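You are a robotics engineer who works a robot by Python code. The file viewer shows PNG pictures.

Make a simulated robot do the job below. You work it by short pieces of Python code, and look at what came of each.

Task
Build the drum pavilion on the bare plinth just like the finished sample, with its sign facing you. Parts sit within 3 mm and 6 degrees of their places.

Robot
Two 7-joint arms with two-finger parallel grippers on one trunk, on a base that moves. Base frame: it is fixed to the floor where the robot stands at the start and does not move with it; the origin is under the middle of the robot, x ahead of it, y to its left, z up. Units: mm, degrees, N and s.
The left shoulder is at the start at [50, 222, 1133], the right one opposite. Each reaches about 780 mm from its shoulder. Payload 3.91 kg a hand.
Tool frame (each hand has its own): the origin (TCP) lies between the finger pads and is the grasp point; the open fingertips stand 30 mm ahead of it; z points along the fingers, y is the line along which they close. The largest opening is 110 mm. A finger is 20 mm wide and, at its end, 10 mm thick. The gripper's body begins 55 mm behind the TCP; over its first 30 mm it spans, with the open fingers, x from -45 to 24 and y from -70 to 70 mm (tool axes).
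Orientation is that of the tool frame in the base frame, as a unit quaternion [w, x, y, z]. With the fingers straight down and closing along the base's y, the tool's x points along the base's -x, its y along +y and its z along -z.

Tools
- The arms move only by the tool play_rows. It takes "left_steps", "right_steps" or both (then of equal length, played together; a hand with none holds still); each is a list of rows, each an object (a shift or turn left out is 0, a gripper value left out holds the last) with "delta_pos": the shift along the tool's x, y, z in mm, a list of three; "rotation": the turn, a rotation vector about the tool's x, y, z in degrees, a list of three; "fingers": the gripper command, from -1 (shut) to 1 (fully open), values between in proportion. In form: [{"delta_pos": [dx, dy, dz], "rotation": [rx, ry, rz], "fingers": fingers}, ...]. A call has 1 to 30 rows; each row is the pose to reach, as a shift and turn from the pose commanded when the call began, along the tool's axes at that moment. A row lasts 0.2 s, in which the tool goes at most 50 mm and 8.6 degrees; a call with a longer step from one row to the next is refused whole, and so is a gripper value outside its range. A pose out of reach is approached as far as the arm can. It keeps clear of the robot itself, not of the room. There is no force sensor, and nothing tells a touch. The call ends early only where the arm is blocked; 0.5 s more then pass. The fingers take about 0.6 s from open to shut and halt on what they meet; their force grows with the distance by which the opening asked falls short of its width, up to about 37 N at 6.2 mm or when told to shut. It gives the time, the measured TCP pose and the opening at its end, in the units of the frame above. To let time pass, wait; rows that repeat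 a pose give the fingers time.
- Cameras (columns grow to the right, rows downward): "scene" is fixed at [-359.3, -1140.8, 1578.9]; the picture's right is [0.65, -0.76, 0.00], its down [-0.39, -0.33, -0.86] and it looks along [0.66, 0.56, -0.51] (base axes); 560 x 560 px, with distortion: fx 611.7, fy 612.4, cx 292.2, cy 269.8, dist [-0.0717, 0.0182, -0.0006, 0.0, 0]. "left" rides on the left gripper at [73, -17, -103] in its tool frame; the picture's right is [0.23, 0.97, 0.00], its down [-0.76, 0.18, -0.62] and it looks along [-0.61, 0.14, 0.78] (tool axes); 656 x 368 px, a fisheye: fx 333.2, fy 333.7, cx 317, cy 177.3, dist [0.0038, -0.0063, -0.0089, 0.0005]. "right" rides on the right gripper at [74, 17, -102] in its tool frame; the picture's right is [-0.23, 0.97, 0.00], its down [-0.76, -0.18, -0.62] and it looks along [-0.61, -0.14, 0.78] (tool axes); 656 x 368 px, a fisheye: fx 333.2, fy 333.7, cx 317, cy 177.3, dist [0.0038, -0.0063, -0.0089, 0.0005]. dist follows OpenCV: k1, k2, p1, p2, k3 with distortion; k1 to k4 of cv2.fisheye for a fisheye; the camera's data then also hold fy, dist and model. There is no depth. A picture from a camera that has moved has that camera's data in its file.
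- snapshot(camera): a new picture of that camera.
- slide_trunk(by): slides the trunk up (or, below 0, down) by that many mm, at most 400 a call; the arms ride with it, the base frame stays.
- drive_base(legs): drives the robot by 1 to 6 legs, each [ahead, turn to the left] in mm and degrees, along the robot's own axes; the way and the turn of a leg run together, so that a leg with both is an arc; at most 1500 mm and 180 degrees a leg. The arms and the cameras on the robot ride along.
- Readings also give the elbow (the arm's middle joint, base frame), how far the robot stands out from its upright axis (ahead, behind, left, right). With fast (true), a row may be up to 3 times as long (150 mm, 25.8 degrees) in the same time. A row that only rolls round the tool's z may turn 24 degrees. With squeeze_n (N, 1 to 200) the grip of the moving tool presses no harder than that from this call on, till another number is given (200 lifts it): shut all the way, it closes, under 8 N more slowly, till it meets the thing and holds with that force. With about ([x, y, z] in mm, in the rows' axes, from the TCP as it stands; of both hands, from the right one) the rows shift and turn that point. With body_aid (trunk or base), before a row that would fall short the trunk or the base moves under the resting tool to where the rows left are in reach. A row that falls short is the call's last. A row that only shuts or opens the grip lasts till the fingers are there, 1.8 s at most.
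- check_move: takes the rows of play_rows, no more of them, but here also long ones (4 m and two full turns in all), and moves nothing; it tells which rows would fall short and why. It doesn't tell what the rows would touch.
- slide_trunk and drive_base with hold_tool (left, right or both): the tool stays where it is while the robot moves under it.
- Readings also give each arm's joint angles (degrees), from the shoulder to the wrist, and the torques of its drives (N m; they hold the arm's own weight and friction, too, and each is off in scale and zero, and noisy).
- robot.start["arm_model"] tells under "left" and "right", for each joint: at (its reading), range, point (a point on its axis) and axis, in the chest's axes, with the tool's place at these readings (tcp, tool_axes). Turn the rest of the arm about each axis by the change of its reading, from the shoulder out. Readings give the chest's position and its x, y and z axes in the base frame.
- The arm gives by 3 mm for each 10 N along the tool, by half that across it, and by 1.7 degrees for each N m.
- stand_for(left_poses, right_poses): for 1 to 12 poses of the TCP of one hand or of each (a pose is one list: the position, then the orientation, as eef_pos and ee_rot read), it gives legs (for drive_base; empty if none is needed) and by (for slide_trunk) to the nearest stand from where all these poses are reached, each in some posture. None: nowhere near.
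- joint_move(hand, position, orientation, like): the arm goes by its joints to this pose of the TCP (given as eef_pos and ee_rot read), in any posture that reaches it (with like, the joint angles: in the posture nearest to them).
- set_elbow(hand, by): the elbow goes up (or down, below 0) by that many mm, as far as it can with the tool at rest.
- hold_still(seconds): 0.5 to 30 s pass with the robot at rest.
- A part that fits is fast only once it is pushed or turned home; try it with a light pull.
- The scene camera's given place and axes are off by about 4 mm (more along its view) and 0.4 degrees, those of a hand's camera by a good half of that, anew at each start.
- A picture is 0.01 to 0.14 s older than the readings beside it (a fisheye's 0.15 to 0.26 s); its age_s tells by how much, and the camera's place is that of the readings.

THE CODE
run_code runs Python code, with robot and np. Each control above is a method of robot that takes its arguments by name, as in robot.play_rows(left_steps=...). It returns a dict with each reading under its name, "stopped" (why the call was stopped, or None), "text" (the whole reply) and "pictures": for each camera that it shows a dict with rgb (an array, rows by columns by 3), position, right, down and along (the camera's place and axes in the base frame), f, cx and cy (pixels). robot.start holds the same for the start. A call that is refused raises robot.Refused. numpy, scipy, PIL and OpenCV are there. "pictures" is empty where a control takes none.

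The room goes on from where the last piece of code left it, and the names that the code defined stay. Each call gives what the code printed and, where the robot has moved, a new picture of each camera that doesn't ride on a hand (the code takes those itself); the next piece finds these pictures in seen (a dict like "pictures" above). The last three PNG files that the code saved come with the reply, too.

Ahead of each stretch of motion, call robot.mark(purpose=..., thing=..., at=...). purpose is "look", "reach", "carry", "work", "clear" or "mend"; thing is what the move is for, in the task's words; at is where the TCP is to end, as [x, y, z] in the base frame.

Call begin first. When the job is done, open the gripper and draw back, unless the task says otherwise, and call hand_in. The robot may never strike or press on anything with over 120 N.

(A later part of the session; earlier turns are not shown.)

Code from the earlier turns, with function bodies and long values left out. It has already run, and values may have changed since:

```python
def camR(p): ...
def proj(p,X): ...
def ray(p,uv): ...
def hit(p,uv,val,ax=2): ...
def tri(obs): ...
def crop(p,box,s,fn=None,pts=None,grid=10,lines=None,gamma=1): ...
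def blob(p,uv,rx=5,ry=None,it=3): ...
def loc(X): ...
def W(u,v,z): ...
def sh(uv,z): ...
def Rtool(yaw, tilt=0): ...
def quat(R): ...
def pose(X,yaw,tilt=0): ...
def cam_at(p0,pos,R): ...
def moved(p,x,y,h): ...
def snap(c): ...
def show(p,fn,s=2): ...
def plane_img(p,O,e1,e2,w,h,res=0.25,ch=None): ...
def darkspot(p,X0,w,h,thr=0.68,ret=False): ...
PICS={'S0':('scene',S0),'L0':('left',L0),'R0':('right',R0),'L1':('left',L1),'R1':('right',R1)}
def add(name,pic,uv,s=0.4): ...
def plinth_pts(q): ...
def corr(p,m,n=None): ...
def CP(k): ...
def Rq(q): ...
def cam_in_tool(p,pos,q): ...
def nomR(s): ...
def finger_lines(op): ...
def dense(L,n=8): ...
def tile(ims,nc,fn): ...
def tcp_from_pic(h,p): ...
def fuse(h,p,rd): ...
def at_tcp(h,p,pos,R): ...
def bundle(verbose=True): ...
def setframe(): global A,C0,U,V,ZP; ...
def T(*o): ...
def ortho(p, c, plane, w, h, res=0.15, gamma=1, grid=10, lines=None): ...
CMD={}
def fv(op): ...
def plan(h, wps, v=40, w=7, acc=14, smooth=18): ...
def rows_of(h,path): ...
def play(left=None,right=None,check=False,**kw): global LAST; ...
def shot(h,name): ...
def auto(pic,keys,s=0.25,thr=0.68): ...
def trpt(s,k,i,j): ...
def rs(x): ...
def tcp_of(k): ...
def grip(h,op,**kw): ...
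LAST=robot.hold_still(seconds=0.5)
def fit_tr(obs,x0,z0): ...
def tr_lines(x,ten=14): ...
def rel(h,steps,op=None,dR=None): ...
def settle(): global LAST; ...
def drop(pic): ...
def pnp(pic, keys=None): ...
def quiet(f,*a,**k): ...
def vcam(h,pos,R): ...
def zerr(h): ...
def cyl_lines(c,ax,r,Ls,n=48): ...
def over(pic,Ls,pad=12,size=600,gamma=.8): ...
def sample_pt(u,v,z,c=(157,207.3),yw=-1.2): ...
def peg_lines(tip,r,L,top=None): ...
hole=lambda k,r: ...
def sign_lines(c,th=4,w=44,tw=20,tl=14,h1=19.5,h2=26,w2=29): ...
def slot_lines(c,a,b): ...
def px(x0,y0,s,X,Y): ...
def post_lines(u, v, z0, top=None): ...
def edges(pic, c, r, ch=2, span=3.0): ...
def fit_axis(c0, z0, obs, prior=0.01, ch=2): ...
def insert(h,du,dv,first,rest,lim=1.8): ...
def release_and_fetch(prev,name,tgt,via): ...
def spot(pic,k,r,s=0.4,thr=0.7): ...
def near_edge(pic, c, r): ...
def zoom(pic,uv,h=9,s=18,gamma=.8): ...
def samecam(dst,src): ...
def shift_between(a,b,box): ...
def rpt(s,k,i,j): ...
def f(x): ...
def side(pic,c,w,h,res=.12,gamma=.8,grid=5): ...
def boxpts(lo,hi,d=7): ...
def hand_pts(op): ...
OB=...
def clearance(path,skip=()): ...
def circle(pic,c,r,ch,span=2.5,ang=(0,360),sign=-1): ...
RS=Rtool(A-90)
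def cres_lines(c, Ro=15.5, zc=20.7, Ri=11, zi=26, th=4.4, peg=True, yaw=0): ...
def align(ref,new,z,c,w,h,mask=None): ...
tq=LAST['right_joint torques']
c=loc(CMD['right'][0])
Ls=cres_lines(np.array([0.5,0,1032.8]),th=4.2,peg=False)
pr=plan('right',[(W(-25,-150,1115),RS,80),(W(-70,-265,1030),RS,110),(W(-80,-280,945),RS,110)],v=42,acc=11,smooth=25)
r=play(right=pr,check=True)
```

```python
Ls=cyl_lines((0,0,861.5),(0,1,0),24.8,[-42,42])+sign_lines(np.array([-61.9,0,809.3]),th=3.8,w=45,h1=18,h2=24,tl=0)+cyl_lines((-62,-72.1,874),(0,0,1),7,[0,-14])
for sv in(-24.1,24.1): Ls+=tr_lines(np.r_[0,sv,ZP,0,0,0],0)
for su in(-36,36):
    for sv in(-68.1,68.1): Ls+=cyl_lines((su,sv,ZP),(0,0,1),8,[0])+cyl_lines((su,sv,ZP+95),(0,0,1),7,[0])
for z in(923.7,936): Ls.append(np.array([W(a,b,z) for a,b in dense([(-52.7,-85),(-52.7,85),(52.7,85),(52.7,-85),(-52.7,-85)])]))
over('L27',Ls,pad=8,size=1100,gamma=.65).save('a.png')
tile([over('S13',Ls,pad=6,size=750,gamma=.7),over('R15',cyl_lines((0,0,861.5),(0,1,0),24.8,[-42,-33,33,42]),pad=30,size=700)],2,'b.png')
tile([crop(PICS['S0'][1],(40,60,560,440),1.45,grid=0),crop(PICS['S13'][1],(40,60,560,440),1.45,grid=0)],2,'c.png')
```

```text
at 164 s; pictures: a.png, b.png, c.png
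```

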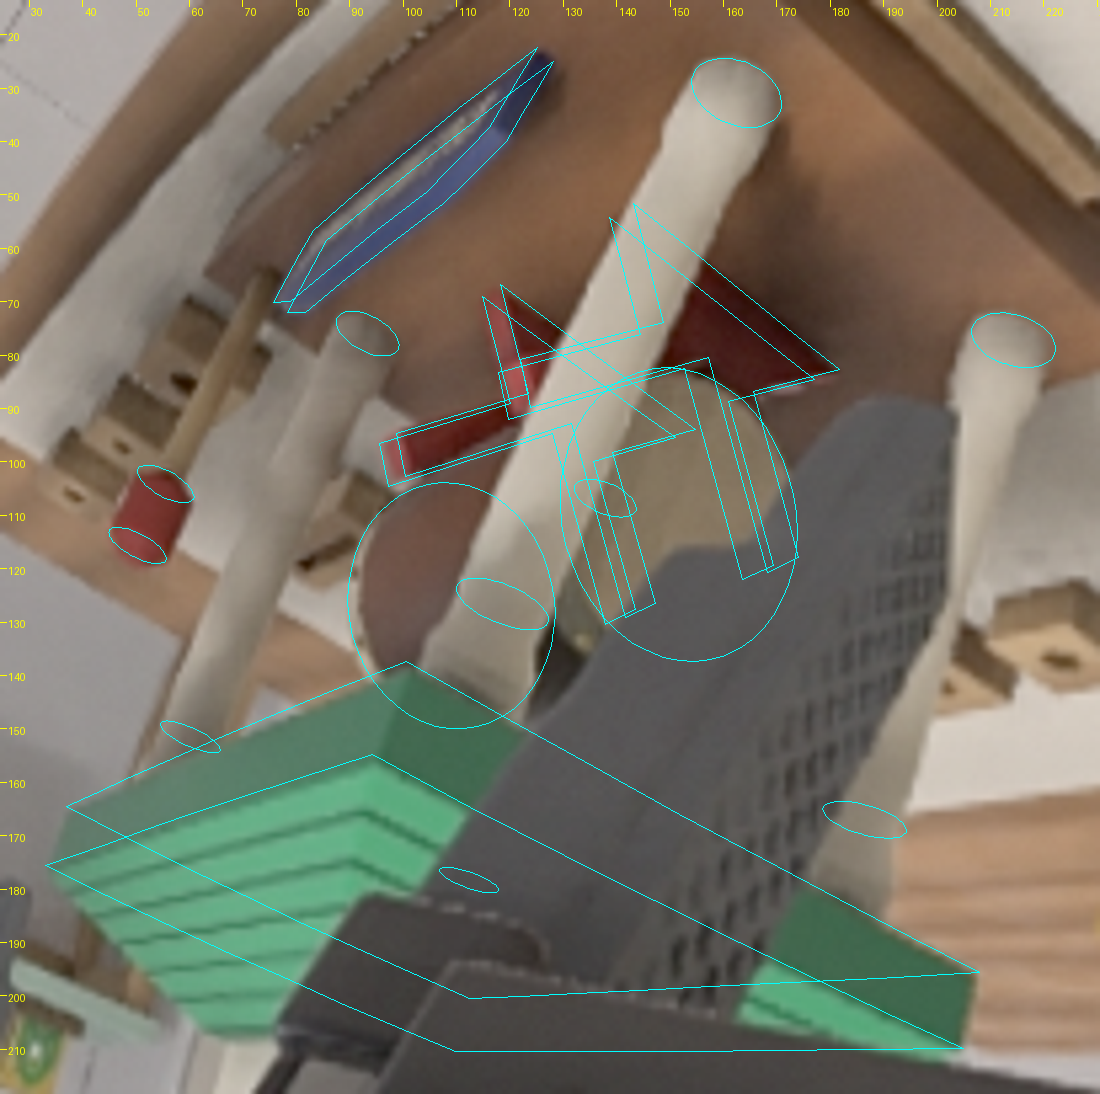

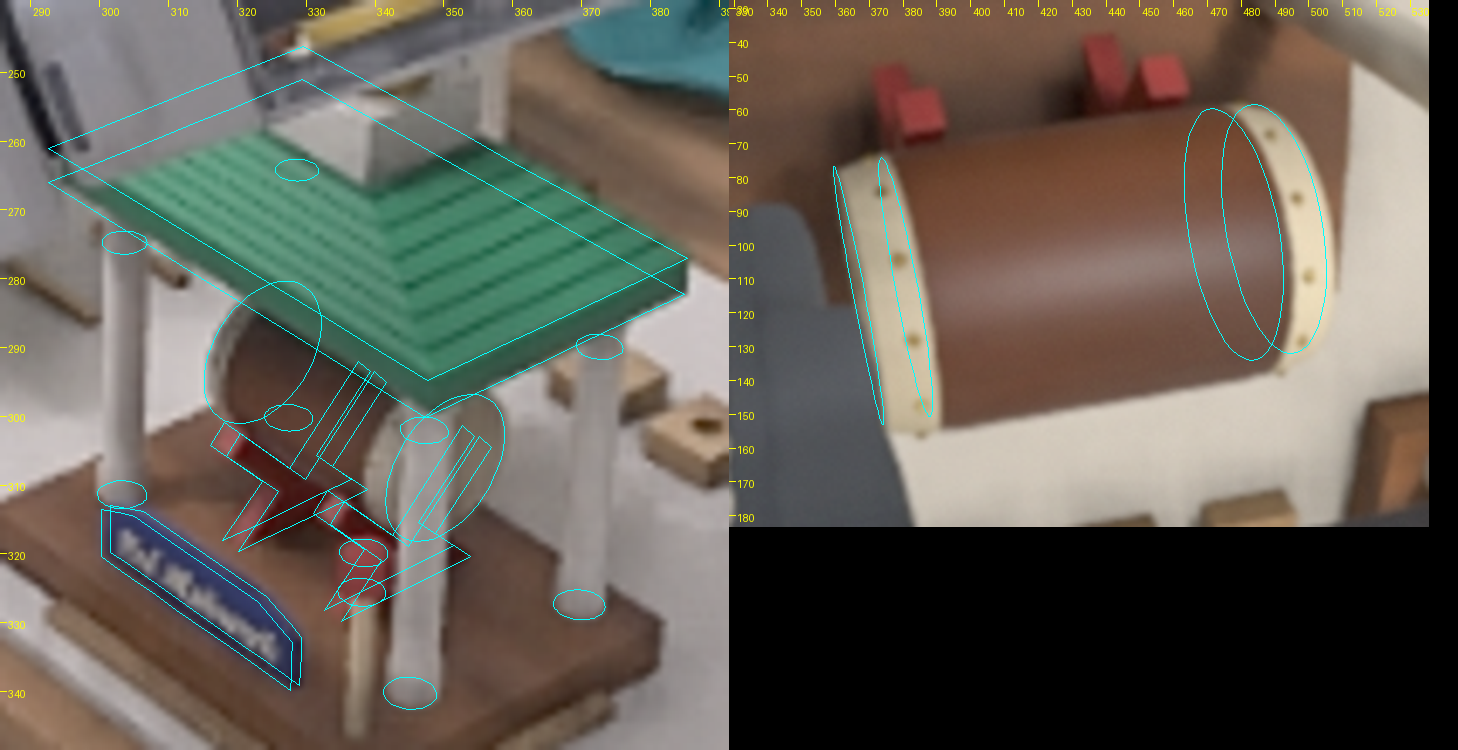

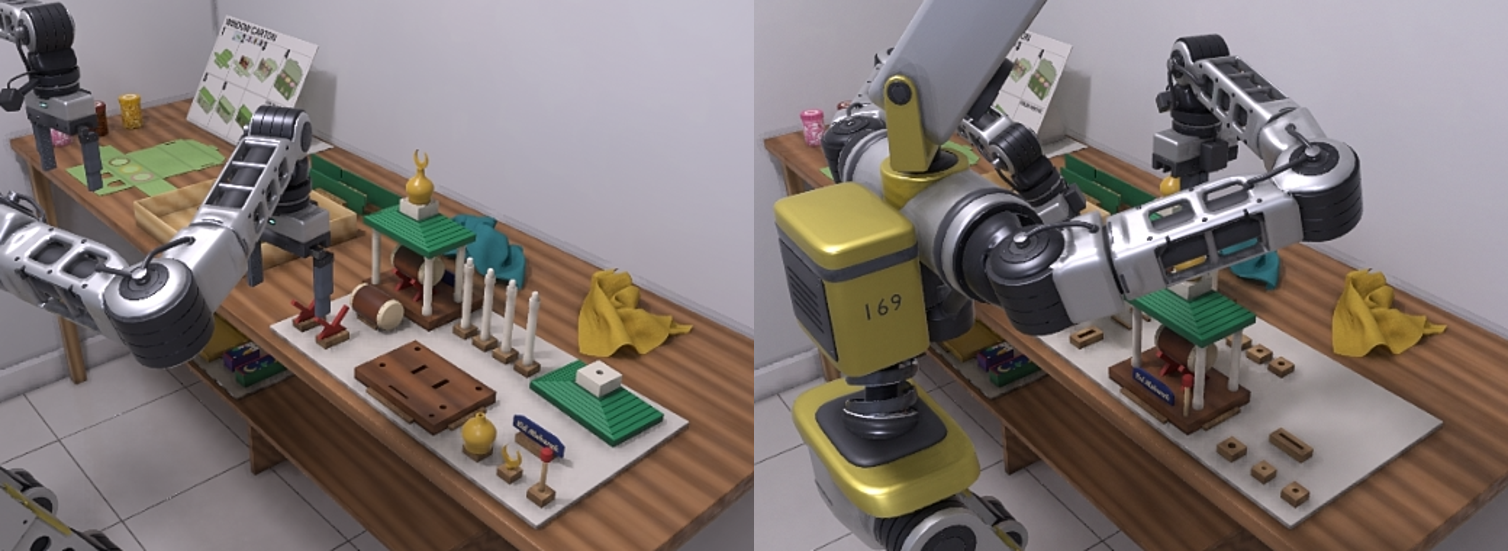

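Request:
hand_in()

```text
Handed in.
```

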